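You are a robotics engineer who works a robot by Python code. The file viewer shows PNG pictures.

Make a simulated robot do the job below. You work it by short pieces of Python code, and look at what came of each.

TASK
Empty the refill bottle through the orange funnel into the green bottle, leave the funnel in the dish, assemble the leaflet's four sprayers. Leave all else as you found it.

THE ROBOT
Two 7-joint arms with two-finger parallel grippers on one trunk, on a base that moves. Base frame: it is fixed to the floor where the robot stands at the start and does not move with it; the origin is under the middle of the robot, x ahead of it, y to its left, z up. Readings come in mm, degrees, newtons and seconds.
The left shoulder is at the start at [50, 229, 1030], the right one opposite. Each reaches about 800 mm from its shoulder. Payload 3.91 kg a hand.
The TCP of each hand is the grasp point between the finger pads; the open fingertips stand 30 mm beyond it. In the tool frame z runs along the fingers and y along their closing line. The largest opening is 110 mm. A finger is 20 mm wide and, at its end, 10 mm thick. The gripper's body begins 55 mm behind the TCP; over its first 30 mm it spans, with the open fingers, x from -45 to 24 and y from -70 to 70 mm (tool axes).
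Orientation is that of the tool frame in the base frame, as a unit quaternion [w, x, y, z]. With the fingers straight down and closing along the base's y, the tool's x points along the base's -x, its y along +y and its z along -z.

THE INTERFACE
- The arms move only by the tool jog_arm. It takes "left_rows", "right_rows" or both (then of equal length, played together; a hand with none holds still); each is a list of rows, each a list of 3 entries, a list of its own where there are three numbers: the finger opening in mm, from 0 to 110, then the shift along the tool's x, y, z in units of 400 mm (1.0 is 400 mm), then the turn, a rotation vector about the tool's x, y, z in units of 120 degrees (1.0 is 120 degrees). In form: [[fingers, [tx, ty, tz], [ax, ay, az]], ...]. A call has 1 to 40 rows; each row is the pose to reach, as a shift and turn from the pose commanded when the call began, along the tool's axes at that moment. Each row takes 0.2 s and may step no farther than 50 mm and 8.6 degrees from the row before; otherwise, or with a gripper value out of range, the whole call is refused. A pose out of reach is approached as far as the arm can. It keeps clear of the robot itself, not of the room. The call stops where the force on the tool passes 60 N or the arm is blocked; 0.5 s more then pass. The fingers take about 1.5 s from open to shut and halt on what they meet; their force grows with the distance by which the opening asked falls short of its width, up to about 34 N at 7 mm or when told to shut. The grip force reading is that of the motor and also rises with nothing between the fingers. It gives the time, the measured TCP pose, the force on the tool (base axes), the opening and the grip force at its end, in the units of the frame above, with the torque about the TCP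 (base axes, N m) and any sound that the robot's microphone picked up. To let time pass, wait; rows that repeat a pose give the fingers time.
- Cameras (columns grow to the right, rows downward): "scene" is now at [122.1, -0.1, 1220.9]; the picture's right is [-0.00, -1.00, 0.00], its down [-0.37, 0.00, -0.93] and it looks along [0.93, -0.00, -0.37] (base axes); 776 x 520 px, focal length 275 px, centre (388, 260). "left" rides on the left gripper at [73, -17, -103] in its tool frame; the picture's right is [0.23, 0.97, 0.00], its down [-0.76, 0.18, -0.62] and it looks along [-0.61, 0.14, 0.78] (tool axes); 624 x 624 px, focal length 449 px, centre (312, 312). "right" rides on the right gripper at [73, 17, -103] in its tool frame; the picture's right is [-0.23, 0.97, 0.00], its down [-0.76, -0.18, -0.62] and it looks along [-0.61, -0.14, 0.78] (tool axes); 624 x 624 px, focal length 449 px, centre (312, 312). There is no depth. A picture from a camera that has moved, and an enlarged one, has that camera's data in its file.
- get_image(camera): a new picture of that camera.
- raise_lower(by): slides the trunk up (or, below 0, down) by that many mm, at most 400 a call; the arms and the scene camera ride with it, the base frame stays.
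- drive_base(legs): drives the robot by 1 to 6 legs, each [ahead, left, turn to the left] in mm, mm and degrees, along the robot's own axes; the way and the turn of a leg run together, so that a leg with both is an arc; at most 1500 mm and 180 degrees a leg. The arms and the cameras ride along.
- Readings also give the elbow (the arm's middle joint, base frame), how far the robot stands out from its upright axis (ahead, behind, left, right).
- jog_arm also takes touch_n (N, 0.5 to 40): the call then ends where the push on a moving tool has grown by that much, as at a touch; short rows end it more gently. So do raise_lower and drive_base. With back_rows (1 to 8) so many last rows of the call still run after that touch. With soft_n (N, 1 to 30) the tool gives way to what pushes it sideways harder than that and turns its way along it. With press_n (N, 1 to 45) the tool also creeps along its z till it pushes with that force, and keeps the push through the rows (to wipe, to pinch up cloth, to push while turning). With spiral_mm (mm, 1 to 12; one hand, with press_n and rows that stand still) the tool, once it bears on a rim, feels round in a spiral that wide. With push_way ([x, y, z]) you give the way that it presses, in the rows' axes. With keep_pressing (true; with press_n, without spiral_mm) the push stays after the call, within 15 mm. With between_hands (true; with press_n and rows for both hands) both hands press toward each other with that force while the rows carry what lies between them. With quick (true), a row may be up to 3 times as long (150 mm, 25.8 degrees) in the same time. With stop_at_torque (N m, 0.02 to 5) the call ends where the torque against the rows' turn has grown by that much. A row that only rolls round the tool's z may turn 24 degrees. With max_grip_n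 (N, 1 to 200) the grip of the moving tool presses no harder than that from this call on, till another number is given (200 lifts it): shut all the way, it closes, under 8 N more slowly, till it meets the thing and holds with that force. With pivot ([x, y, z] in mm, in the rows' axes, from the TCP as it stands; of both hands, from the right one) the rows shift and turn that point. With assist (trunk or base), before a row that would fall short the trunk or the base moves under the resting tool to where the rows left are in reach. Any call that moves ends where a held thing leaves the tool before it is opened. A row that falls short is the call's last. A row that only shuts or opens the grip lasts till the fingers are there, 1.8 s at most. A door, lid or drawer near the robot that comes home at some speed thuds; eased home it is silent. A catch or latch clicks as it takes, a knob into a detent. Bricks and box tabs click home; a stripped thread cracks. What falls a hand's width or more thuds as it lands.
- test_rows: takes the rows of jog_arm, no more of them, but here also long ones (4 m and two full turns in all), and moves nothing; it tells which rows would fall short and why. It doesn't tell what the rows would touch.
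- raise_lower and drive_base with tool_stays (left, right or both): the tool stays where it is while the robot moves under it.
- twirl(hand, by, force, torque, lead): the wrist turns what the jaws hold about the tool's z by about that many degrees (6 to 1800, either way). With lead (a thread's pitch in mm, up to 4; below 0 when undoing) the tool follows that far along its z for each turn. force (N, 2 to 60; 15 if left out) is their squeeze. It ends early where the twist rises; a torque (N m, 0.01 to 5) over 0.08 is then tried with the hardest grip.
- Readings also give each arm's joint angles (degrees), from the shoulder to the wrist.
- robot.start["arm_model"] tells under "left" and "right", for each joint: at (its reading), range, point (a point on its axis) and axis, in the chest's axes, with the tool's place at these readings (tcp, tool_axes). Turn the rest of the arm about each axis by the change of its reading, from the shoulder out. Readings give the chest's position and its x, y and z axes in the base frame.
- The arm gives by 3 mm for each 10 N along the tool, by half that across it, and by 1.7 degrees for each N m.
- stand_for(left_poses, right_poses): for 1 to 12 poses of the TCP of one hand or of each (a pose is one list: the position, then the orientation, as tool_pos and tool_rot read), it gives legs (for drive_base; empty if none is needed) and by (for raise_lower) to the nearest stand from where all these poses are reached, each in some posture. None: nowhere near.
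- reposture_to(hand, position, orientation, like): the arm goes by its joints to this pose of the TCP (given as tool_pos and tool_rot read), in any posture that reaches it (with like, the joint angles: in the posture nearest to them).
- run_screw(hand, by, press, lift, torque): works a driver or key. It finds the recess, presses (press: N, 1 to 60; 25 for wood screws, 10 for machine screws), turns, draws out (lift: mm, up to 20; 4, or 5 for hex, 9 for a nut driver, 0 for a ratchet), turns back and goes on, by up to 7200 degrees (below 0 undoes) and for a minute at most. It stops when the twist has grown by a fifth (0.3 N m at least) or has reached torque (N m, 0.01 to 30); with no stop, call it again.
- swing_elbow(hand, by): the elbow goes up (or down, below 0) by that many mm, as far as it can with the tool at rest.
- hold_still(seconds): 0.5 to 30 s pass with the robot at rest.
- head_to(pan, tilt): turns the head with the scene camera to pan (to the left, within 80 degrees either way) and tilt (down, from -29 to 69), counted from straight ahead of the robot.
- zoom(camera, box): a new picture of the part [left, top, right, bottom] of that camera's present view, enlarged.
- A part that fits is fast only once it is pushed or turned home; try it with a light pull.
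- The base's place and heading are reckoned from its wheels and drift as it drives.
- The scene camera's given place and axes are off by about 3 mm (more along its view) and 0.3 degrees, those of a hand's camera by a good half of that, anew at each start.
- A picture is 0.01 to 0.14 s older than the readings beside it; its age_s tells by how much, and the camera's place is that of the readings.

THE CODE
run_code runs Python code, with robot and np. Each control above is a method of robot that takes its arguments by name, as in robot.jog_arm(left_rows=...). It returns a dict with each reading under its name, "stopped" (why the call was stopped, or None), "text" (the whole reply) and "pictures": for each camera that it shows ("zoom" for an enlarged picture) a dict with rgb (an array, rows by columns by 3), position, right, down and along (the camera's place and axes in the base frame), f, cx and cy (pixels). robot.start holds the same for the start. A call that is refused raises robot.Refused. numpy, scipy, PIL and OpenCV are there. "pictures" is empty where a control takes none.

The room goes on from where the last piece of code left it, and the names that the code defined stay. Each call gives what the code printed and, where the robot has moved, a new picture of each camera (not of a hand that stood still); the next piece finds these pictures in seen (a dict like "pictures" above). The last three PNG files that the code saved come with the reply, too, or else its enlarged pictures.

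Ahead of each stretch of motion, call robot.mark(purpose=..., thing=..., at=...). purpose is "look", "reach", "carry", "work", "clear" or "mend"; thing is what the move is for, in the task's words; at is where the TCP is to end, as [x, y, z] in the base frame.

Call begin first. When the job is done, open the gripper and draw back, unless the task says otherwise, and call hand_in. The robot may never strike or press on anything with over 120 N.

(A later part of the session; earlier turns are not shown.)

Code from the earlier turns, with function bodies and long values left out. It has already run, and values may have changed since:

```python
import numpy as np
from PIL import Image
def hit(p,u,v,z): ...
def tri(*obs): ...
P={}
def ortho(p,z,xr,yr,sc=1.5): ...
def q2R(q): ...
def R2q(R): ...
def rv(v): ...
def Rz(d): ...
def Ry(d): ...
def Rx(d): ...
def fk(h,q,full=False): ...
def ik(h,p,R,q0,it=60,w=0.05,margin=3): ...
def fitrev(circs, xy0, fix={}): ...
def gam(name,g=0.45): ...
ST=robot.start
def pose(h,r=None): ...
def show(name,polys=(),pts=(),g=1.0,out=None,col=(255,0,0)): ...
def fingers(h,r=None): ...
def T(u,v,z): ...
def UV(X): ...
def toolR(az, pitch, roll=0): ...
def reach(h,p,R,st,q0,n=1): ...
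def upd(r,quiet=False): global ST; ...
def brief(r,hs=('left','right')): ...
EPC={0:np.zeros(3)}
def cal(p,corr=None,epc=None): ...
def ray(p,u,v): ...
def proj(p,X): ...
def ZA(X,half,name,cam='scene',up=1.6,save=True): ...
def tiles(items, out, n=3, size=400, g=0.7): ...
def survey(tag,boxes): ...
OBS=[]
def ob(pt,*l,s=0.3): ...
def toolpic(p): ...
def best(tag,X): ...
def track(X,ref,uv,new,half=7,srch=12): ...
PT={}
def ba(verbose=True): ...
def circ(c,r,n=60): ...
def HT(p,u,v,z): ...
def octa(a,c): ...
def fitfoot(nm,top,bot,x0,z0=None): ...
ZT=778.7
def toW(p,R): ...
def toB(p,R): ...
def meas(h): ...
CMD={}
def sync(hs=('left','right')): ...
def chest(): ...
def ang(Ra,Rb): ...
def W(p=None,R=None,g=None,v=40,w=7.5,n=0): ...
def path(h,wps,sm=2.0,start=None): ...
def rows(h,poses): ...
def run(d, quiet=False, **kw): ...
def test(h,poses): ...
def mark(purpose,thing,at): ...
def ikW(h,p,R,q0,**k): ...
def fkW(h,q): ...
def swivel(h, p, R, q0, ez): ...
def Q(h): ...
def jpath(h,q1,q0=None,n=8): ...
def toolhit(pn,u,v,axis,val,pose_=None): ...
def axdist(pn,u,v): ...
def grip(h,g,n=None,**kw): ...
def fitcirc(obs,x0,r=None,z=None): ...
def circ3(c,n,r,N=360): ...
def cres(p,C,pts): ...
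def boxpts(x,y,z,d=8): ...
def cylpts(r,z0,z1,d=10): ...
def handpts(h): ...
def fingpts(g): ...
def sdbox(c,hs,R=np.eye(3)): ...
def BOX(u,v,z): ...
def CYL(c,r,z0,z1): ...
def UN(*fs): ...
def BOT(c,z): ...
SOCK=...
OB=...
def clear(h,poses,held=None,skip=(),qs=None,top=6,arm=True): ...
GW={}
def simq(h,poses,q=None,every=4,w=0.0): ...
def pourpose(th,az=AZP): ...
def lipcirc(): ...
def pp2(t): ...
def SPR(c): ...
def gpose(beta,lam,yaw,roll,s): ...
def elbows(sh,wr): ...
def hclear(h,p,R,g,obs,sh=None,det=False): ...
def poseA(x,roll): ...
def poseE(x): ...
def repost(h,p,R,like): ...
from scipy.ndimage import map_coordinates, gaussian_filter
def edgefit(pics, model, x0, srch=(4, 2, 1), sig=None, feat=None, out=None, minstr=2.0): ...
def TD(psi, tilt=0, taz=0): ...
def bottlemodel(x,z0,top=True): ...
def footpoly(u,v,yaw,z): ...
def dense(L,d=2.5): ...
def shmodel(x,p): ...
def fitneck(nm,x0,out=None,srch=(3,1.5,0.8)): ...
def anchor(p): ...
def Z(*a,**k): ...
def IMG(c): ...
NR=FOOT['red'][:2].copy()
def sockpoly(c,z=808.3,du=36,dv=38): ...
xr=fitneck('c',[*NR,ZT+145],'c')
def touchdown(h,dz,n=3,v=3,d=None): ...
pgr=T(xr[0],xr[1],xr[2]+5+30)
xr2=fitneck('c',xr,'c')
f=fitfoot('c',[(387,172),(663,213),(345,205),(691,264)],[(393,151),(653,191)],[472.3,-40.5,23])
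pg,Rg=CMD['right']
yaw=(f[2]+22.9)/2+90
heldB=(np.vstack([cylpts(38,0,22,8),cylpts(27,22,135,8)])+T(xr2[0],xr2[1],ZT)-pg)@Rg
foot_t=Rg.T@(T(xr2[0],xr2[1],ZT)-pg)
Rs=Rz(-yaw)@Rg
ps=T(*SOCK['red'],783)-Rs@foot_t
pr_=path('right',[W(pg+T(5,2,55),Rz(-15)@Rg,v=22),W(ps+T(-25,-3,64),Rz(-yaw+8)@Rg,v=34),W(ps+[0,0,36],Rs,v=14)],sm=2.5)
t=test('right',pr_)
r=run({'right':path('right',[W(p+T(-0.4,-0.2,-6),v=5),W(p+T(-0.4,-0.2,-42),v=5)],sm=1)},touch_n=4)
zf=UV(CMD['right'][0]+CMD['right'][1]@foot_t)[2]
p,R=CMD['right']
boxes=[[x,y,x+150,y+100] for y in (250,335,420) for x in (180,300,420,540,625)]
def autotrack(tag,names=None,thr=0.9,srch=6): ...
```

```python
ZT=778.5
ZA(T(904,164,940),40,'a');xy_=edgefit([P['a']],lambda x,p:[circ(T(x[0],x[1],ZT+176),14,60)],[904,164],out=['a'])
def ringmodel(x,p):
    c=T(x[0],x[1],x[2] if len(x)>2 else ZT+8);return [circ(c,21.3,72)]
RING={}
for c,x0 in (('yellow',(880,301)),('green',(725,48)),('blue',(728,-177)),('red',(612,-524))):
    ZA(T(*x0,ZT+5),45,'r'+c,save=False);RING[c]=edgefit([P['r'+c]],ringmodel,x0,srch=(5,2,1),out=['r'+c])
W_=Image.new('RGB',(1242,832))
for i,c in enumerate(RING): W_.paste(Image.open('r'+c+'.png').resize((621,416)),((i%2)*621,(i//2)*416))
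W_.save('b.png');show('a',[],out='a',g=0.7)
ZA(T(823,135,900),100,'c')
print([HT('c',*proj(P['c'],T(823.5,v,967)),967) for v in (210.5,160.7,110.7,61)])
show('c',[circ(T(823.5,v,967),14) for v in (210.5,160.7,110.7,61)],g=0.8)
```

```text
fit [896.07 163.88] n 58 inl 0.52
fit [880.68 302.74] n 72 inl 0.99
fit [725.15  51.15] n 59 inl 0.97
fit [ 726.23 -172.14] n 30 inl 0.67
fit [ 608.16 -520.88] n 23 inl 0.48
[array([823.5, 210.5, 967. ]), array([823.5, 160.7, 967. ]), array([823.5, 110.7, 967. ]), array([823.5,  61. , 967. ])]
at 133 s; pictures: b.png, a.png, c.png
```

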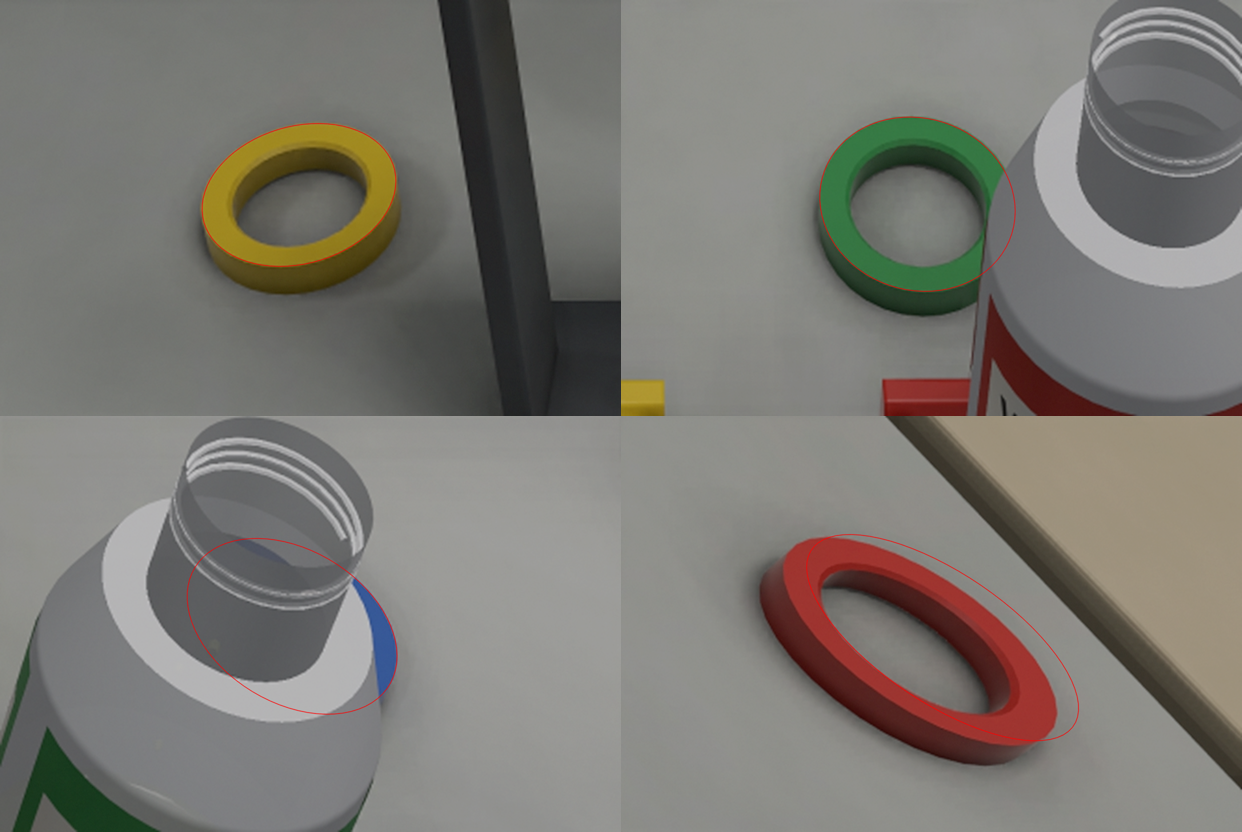

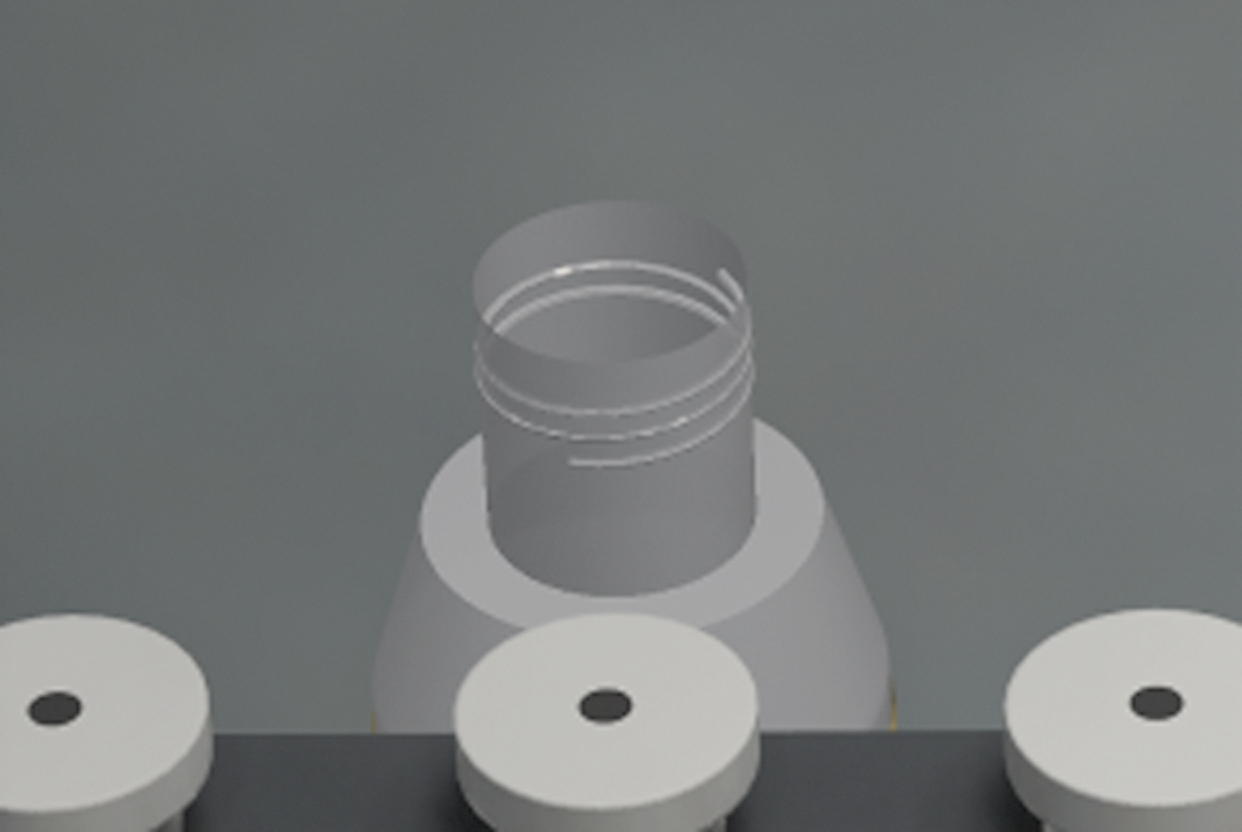

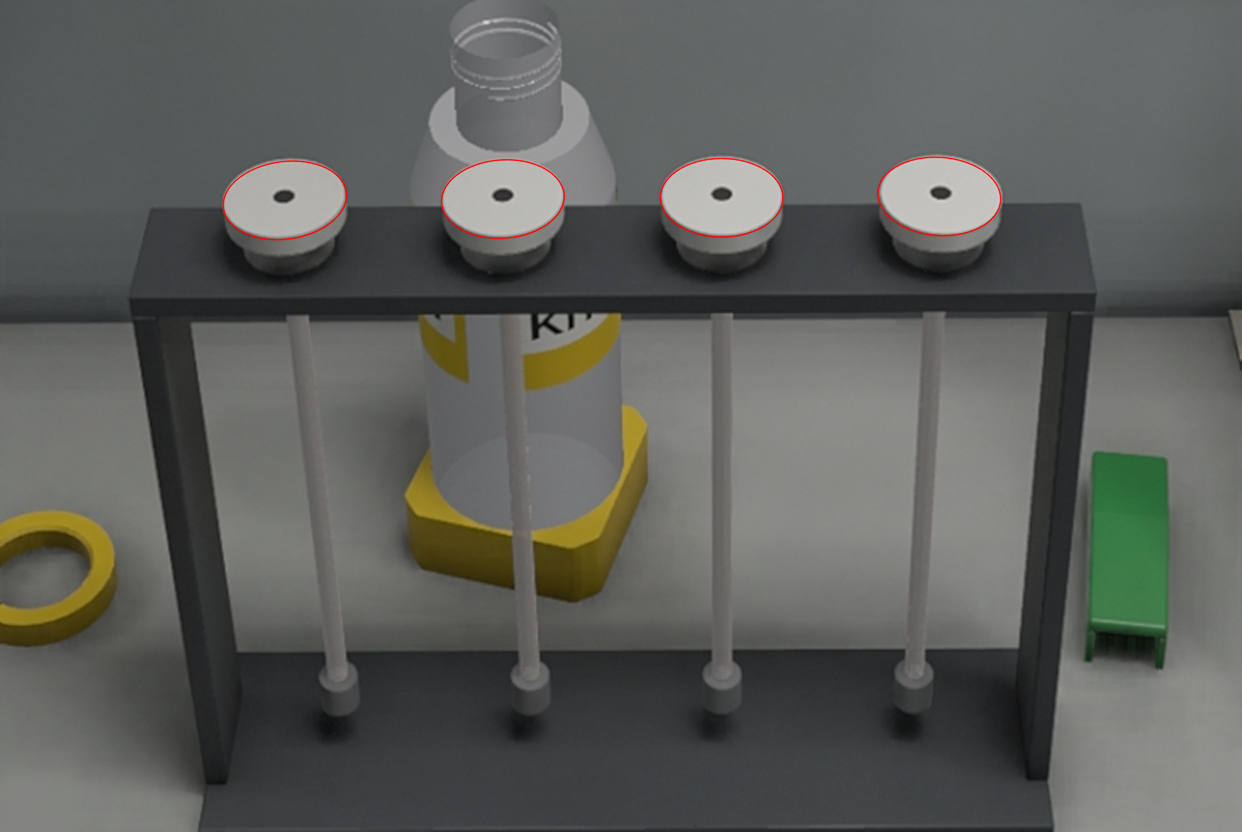

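```python
RING['red']=np.array([606,-512.]);RING['blue']=np.array([726,-172.5])
xs=fitneck('a',[902,164,ZT+146]);NY=xs[:2].copy()
fy=fitfoot('c',[(405,494),(412,513),(572,549),(600,533),(648,427),(636,407)],[(421,568),(575,603),(603,590)],[903,164,-18.7])
OB['yellow']=BOT(NY,ZT)
Ry_=TD(-33,29,-33);Gy=T(*NY,ZT+146+18);py=Gy-22*Ry_[:,2]
prey=py-48*Ry_[:,2]+[0,0,6]
pl=path('left',[W(prey+T(-30,25,25),TD(-40,25,-33),g=56),W(prey,Ry_,v=20)],sm=2.5);print(len(pl))
p2=path('left',[W(py,v=15)],start=pl[-1][:2]);p2=[(a,b,50) for a,b,c in p2]
clear('left',pl+p2,skip=('yellow',));q=simq('left',pl+p2)
heldB=(np.vstack([cylpts(38,0,22,8),cylpts(27,22,135,8)])+T(*NY,ZT)-py)@Ry_;foot_t=Ry_.T@(T(*NY,ZT)-py)
def footpose(u,v,z,yaw):
    R=Rz(yaw)@Ry_;return T(u,v,z)-R@foot_t,R
p3=path('left',[W(*footpose(NY[0]+4,NY[1],995,0),v=30),W(*footpose(745,150,1000,25)),W(*footpose(660,146,900,85)),W(*footpose(632,145.7,850,108.7)),W(*footpose(632,145.7,819,108.7),v=14)],start=(py,Ry_),sm=2.5)
print(len(p3));simq('left',p3,q);GW['left']=28;clear('left',p3[2:],held=heldB,skip=('yellow',),arm=False);GW['left']=0;test('left',pl+p2+p3)
print(UV(CMD['right'][0]))
```

```text
fit [908.51 165.38 923.55] n 55 inl 0.84
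c [908.28 165.14 -16.89  29.12   6.24  21.69] 0.56
12
clear: [(23, 'fing-tubes', 9), (24, 'hand-tubes', 17), (31, 'fing-rack', 17), (41, 'hand-rack', 17), (42, 'hand-wall', 17), (60, 'fing-wall', 17)] q end [ 80.   9. -85.  43. -99.  56.   1.]
0 [ 724.  387. 1070.] [ 95.  48. -87.  87. -87.  96. -41.] elb [ 479.  562. 1225.] e 0 0
4 [ 790.  294. 1051.] [ 91.  36. -86.  78. -90.  81. -17.] elb [ 521.  509. 1211.] e 0 0
8 [ 859.  202. 1027.] [ 87.  21. -85.  64. -99.  66.   5.] elb [ 555.  436. 1191.] e 0 0
12 [ 881.  183. 1007.] [  84.   16.  -85.   56. -100.   61.    8.] elb [ 561.  410. 1178.] e 0 0
16 [898. 172. 965.] [  81.   10.  -85.   44. -100.   57.    2.] elb [ 563.  375. 1158.] e 0 0
17 [900. 171. 962.] [ 80.   9. -85.  43. -99.  56.   1.] elb [ 564.  372. 1156.] e 0 0
28
0 [900. 171. 968.] [ 81.   9. -85.  43. -99.  57.   1.] elb [ 564.  373. 1159.] e 0 0
4 [ 902.  171. 1071.] [ 90.  10. -82.  44. -96.  67.   2.] elb [ 567.  375. 1211.] e 0 0
8 [ 883.  169. 1174.] [100.  10. -81.  47. -94.  76.   8.] elb [ 562.  377. 1263.] e 0 0
12 [ 745.  152. 1179.] [ 105.   21.  -85.   91. -101.   87.   63.] elb [ 543.  438. 1287.] e 0 0
16 [ 695.  145. 1135.] [ 105.   15.  -90.   98. -104.   99.  101.] elb [ 553.  406. 1284.] e 0 0
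20 [ 656.  138. 1085.] [ 100.    8.  -93.   95. -100.  109.  135.] elb [ 563.  366. 1261.] e 0 0
24 [ 630.  135. 1026.] [ 93.   4. -96.  90. -97. 112. 160.] elb [ 569.  343. 1221.] e 0 0
27 [ 629.  135. 1002.] [ 91.   3. -98.  90. -98. 110. 161.] elb [ 569.  342. 1208.] e 0 0
clear: [(10, 'held-holder', 25), (27, 'held-tubes', 6), (34, 'held-rack', 3), (38, 'hand-wall', 4), (40, 'held-table', 25), (46, 'held-blue', 25)] q end [ 95.  49. -87.  88. -87.  96. -42.]
test: every row is in reach
[ 649.51  -60.11 1071.4 ]
at 133 s; pictures: scene
```

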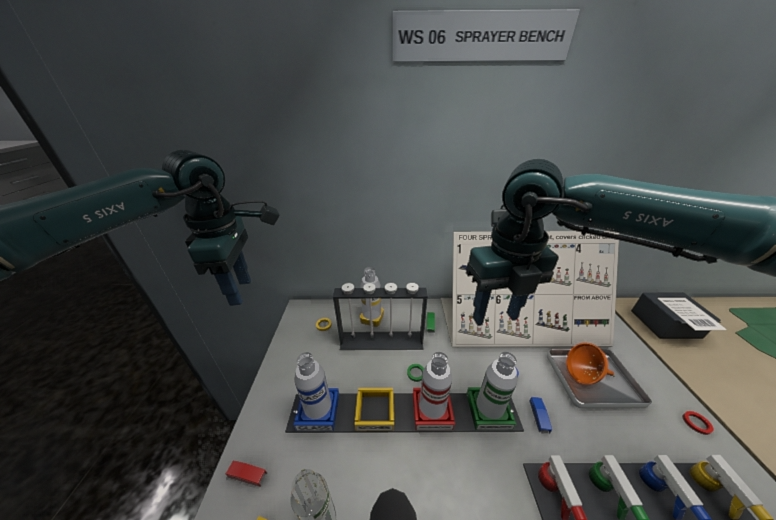

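```python
pr_=path('right',[W(T(600,-330,1040),TD(0),g=60),W(T(*RING['red'],ZT+100)+T(0,10,25),g=64),W(T(*RING['red'],ZT+85),v=20)],sm=2.5)
clear('right',pr_);t=test('right',pr_);assert 'every row' in t
mark('reach','yellow bottle',py)
run({'left':pl,'right':pr_})
ZA(T(*NY,890),70,'a','left');xs=fitneck('a',[*NY,ZT+145],'a')
ZA(T(*RING['red'],ZT+5),40,'c','right');xr=edgefit([P['c']],ringmodel,[*RING['red'],ZT+8],srch=(6,3,1),out=['c'])
```

```text
clear: [(48, 'fing-dish', 16), (55, 'fing-table', 16), (57, 'fing-heads', 14), (66, 'fing-funnel', 11), (72, 'fing-green', 3), (83, 'hand-funnel', 16)] q end [  77.   75. -105.   59.  -78.   64.  -18.]
test: every row is in reach
left world [ 881.8  183.7 1011. ] err [ 1.8 -0.2  1.2] ang 0.2
right world [ 604.2 -511.7  863.2] err [-1.8  0.3 -0.3] ang 0.2
t 137.1 stopped None ["left joints allow a turn about the tool's z of: [180.0, -170.0]", "right joints allow a turn about the tool's z of: [190.0, -150.0]"] chest [192.1, 137.1, 1209.1]
  left uvz [ 880.5  184.6 1011.8] F [0.1 0.7 0.7] M [-0.01  0.01 -0.02] gap 55.6 grip 0.0 q [84, 16, -84, 55, -101, 62, 7] elb [ 557.  409. 1180.]
  right uvz [ 605.1 -512.   863.2] F [ 0.1  0.1 -0.1] M [ 0.01 -0.01  0.  ] gap 63.6 grip 0.0 q [73, 75, -100, 58, -79, 65, -18] elb [ 353. -406. 1175.]
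fit [909.56 165.6  917.61] n 40 inl 0.65
fit [ 609.06 -514.79  795.89] n 67 inl 0.49
at 137 s; pictures: scene, right, left, a.png, c.png
```

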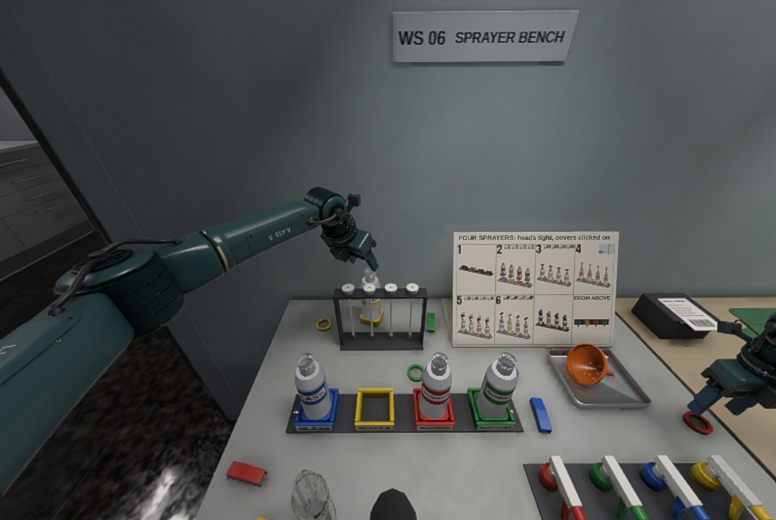

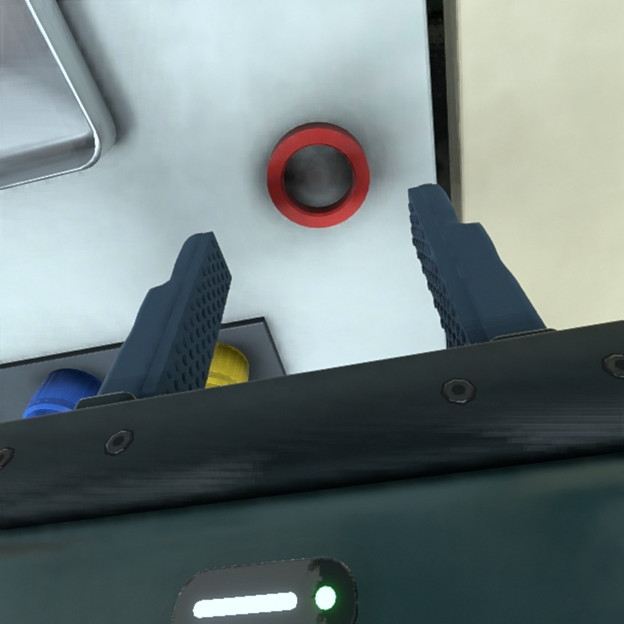

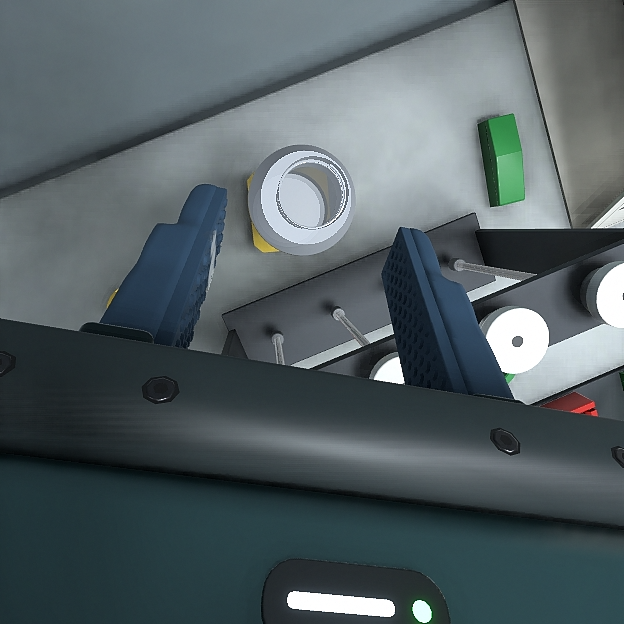

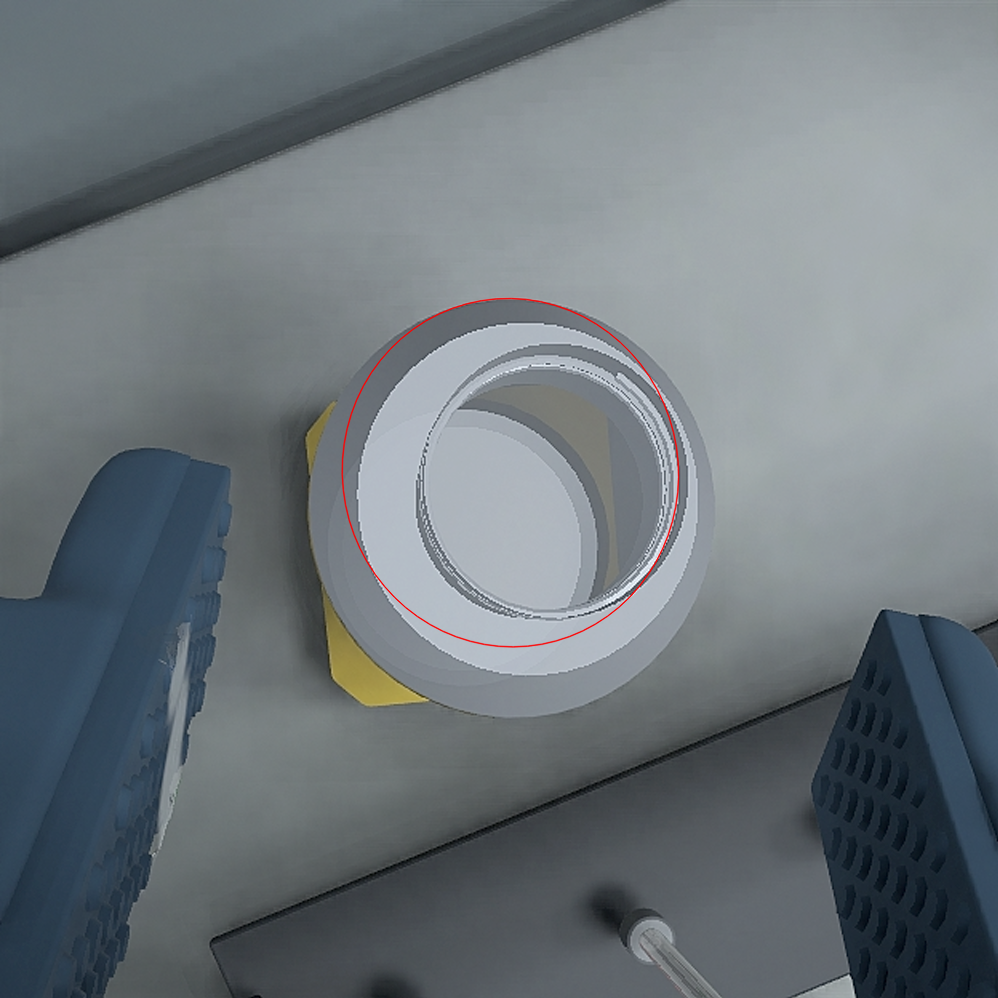

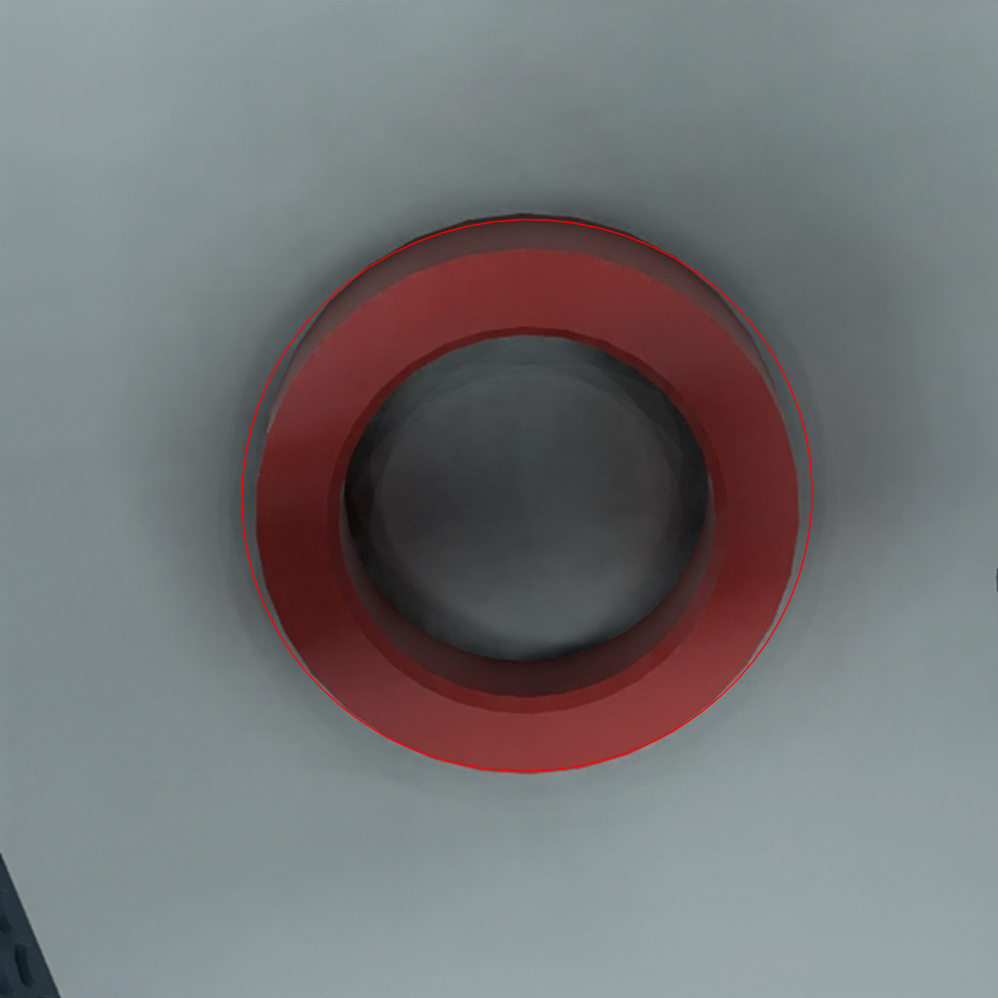

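```python
def gray(im): return im.mean(2)
def coarse(p,model,x0,rng=7,step=0.7,feat=gray,sign=1):
    im=gaussian_filter(feat(p['rgb'].astype(np.float32)),2.0);x0=np.array(x0,float);L=model(x0,p)
    X=np.vstack([l[:-1]*.5+l[1:]*.5 for l in L]);D=np.vstack([np.diff(proj(p,l),axis=0) for l in L]);n=np.stack([D[:,1],-D[:,0]],1);n/=np.linalg.norm(n,axis=1)[:,None]
    uv0=proj(p,X);c=uv0.mean(0);n*=np.sign(((c-uv0)*n).sum(1))[:,None]
    bst=(-1e9,None)
    for a in np.arange(-rng,rng+.01,step):
        for b in np.arange(-rng,rng+.01,step):
            uv=proj(p,X+T(a,b,0))-.5
            g=map_coordinates(im,(uv+3*n).T[::-1],order=1,mode='nearest')-map_coordinates(im,(uv-3*n).T[::-1],order=1,mode='nearest')
            s=np.tanh((g*sign if sign else np.abs(g))/20).mean()
            if s>bst[0]: bst=(s,a,b)
    x=x0.copy();x[:2]+=bst[1:];return x
def arcs(p,c,r,near,frac=1.0,n=36):
    d=cal(p)['position']-c;a0=np.arctan2(d[1],d[0])+(0 if near else np.pi);a=a0+np.linspace(-1,1,n)*np.pi/2*frac
    return c+r*np.stack([np.cos(a),np.sin(a),0*a],1)
RR=21.2;RH=8.
def ringmodel(x,p):
    z=x[2] if len(x)>2 else ZT+RH;c=T(x[0],x[1],z);return [arcs(p,c,RR,False),arcs(p,c-[0,0,RH],RR,True)]
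def sat(im): return im.max(2)-im.min(2)
def fitring(nm,x0,out=None,rng=7,zsig=1.5):
    x=coarse(P[nm],ringmodel,x0,rng,feat=sat);return edgefit([P[nm]],ringmodel,x,srch=(1.2,0.7),out=[out],feat=sat,sig=[20,20,zsig][:len(x)],minstr=0.8)
def fitneck(nm,x0,out=None,rng=6,zsig=1.5):
    x=coarse(P[nm],shmodel,x0,rng);return edgefit([P[nm]],shmodel,x,srch=(1.0,0.6),out=[out],minstr=2,sig=[20,20,zsig])
xs=fitneck('a',[*NY,ZT+145],'a');xr=fitring('c',[*RING['red'],ZT+8],'c')
Z([400,60,624,330],'gcl','left');gam('gcl',0.7)
```

```text
fit [905.67 165.22 921.72] n 70 inl 1.00
fit [ 605.35 -514.08  789.33] n 69 inl 0.91
at 137 s; pictures: a.png, c.png, gcl.png
```

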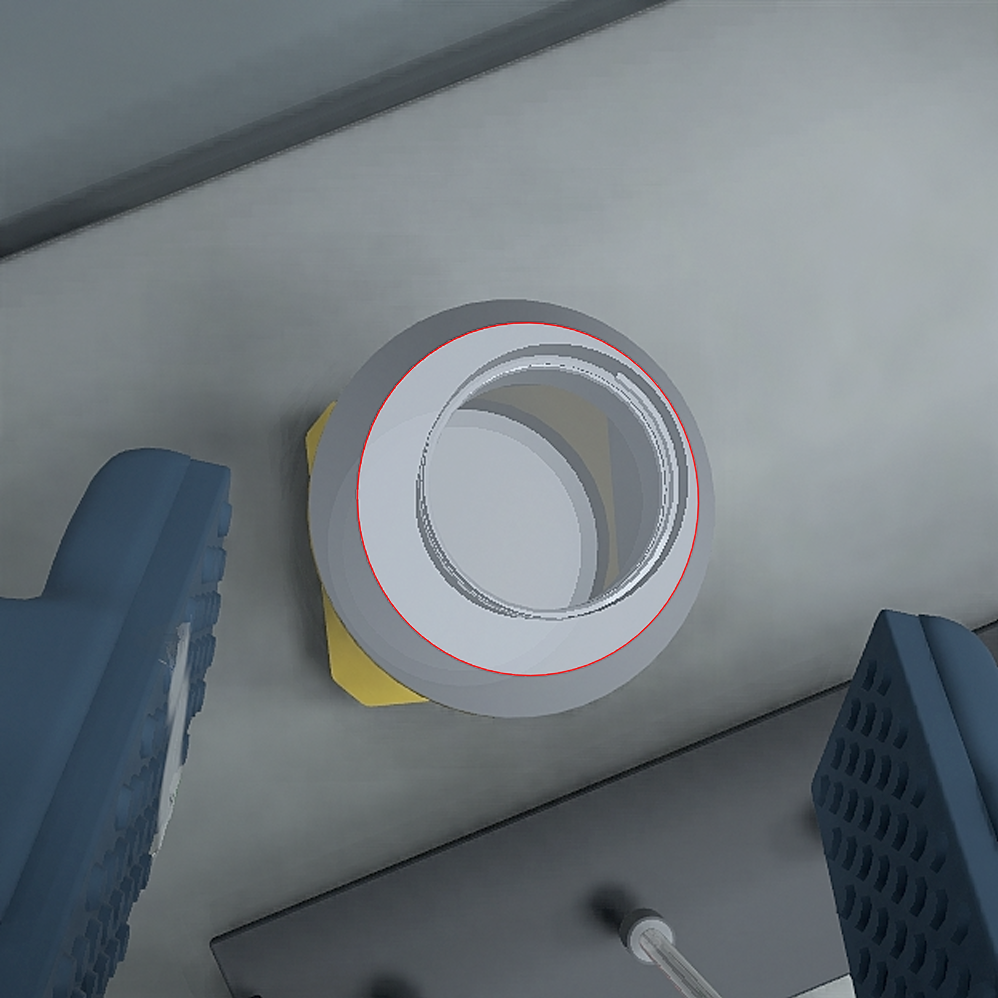

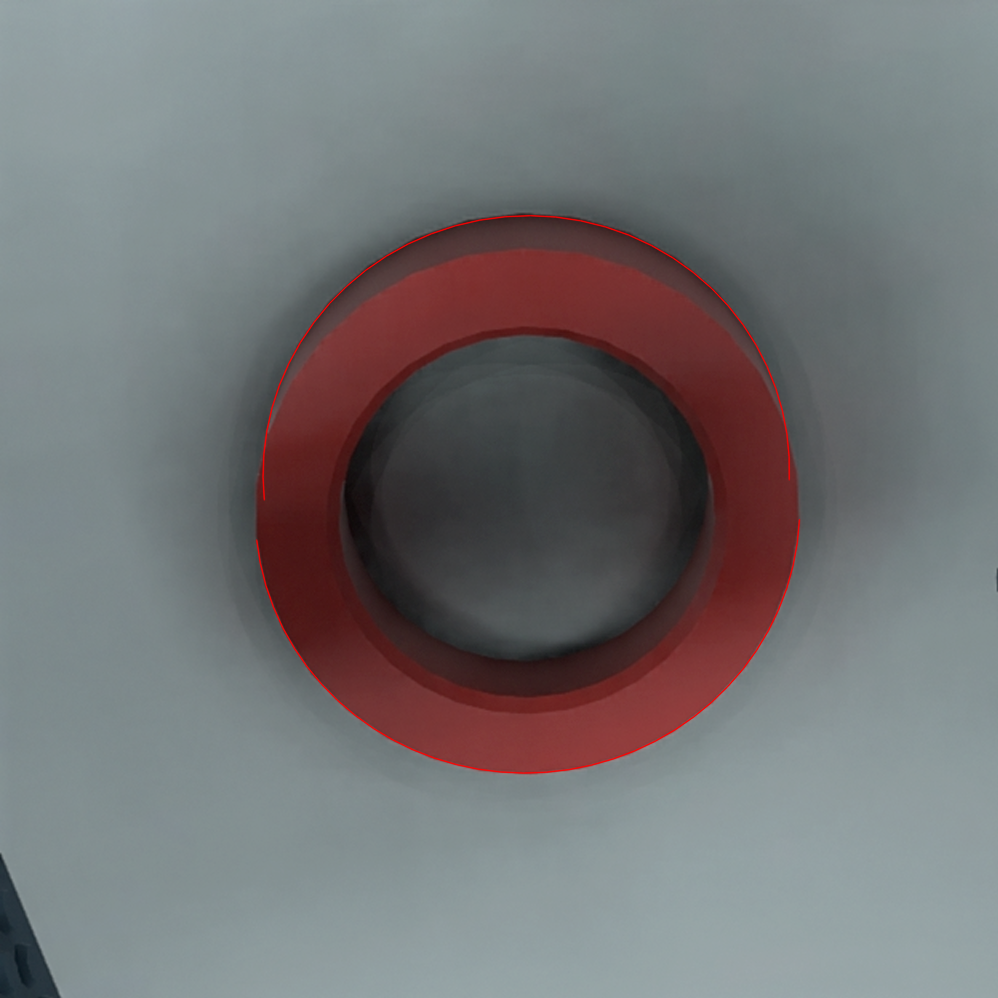

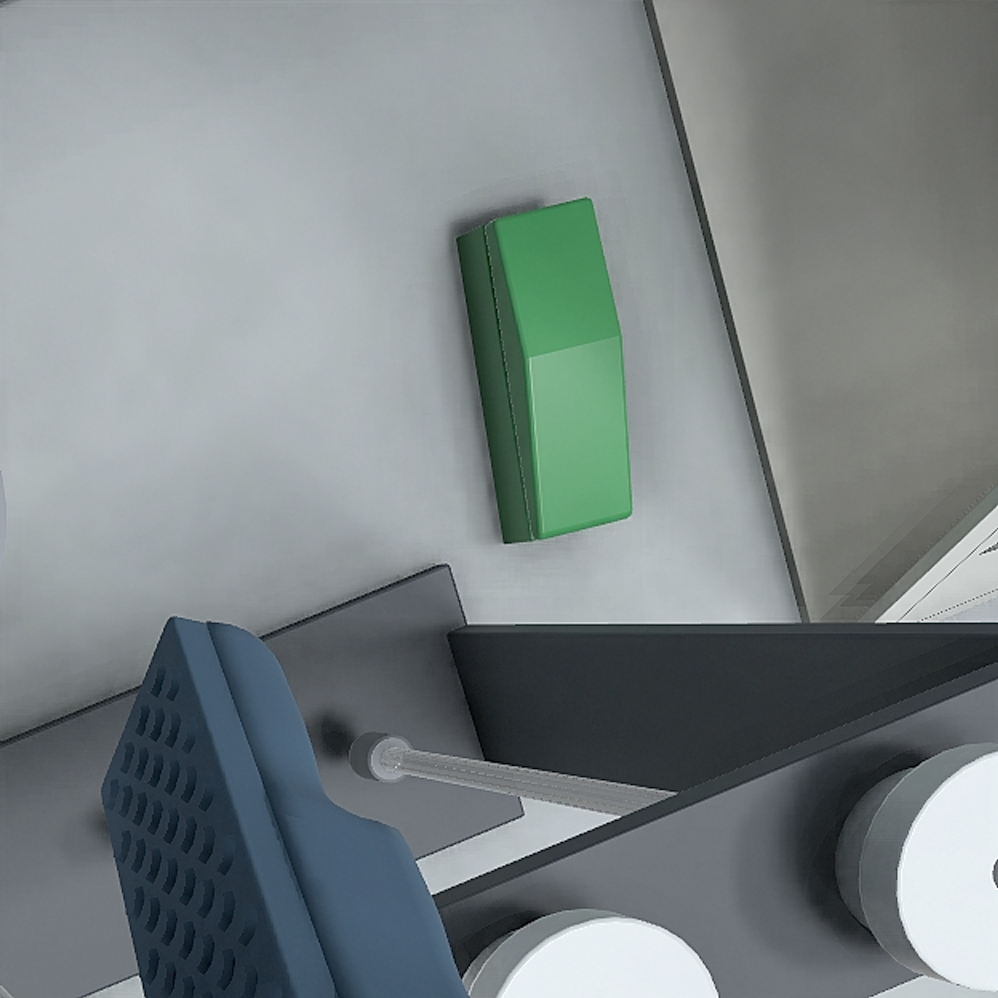

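```python
NY=xs[:2].copy();Gy=T(*NY,923+18);py=Gy-22*Ry_[:,2]
mark('reach','yellow bottle',py)
run({'left':path('left',[W(py,Ry_,g=48,v=15)])})
r=grip('left',0,30);assert 24<r['left_finger_gap']<31
py,Ry2=CMD['left'];ZA(T(*NY,890),70,'a','left');xs2=fitneck('a',xs,'a',rng=3)
foot_t=Ry2.T@(T(xs2[0],xs2[1],ZT)-py);heldB=(np.vstack([cylpts(38,0,22,8),cylpts(27,22,135,8)])+T(xs2[0],xs2[1],ZT)-py)@Ry2
def footpose(u,v,z,yaw):
    R=Rz(yaw)@Ry2;return T(u,v,z)-R@foot_t,R
p3=path('left',[W(*footpose(NY[0]+4,NY[1],997,0),v=30),W(*footpose(745,150,1003,25),v=34),W(*footpose(660,146,900,85),v=34),W(*footpose(632,145.7,850,107)),W(*footpose(632,145.7,819,107),v=14)],sm=2.5)
GW['left']=28;clear('left',p3[2:],held=heldB,skip=('yellow',));t=test('left',p3)
```

```text
left world [896.2 170.6 959.2] err [-0.6 -0.5 -1. ] ang 0.5
t 138.7 stopped None ["left joints allow a turn about the tool's z of: [170.0, -170.0]"] chest [192.2, 137.1, 1209.1]
  left uvz [894.5 171.6 959.7] F [ 0.3 -0.7  1.2] M [ 0.    0.01 -0.03] gap 48.5 grip 0.0 q [79, 9, -84, 44, -101, 56, 2] elb [ 558.  374. 1154.]
left world [896.2 170.7 959.2] err [-0.4 -0.2 -0.7] ang 0.3
t 139.8 stopped None ["left joints allow a turn about the tool's z of: [170.0, -170.0]"] chest [192.2, 137.1, 1209.1]
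  left uvz [894.5 171.7 959.7] F [-0.4 -0.8  0. ] M [-0.02 -0.03 -0.01] gap 26.4 grip 29.3 q [80, 9, -84, 44, -101, 56, 2] elb [ 558.  374. 1154.]
fit [906.89 163.81 922.69] n 55 inl 0.89
clear: [(10, 'held-holder', 25), (29, 'held-tubes', 6), (32, 'held-rack', 3), (40, 'held-table', 25), (42, 'hand-wall', 4), (46, 'held-blue', 25)] q end [  90.    3.  -98.   90. -100.  110.  161.]
test: every row is in reach
at 140 s; pictures: scene, left, a.png
```

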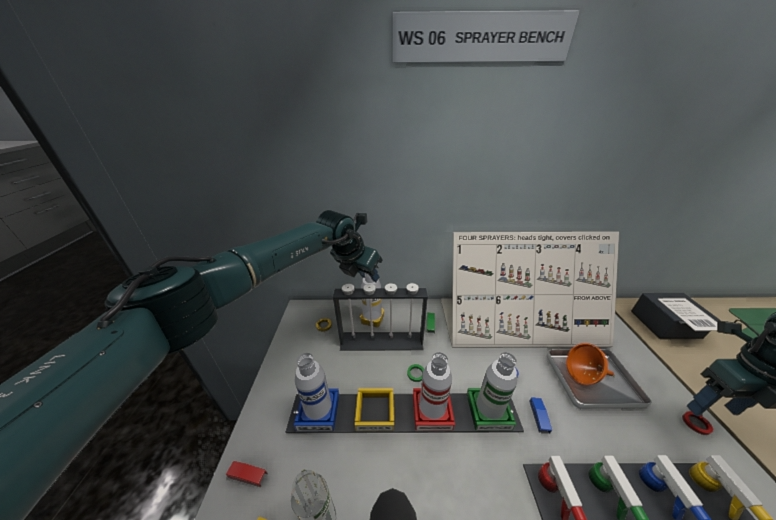

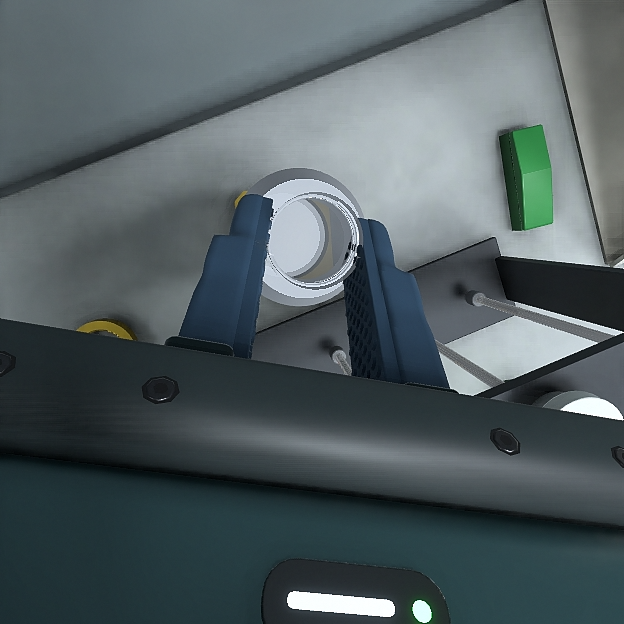

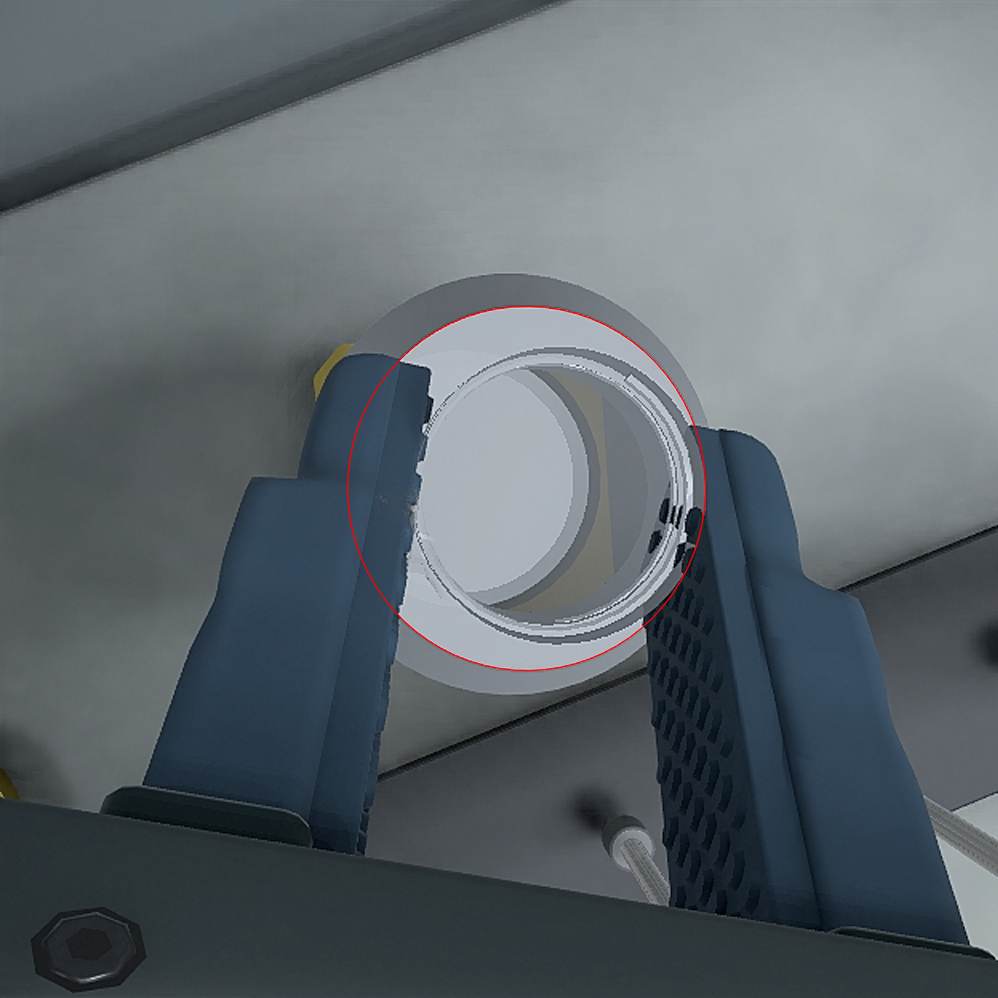

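```python
mark('carry','yellow bottle',p3[-1][0])
run({'left':p3})
ZA(T(*SOCK['yellow'],820),70,'a','left');ZA(T(*SOCK['yellow'],820),55,'b')
zf=UV(CMD['left'][0]+CMD['left'][1]@foot_t)[2]
for n in 'ab': show(n,[sockpoly(SOCK['yellow'],du=38),footpoly(*SOCK['yellow'],0,zf+22),footpoly(*SOCK['yellow'],0,zf)],g=0.7,col=(0,255,255))
```

```text
left world [ 628.3  133.6 1001. ] err [-0.1 -0.   0.8] ang 0.3
t 145.7 stopped None ["left joints allow a turn about the tool's z of: [330.0, -10.0]"] chest [192.3, 137.1, 1208.9]
  left uvz [ 627.   134.  1001.5] F [-0.2  0.8 -0.2] M [-0.04  0.01 -0.02] gap 26.6 grip 29.4 q [102, 0, -110, 91, -88, 97, 161] elb [ 563.  328. 1264.]
at 146 s; pictures: scene, left, a.png, b.png
```

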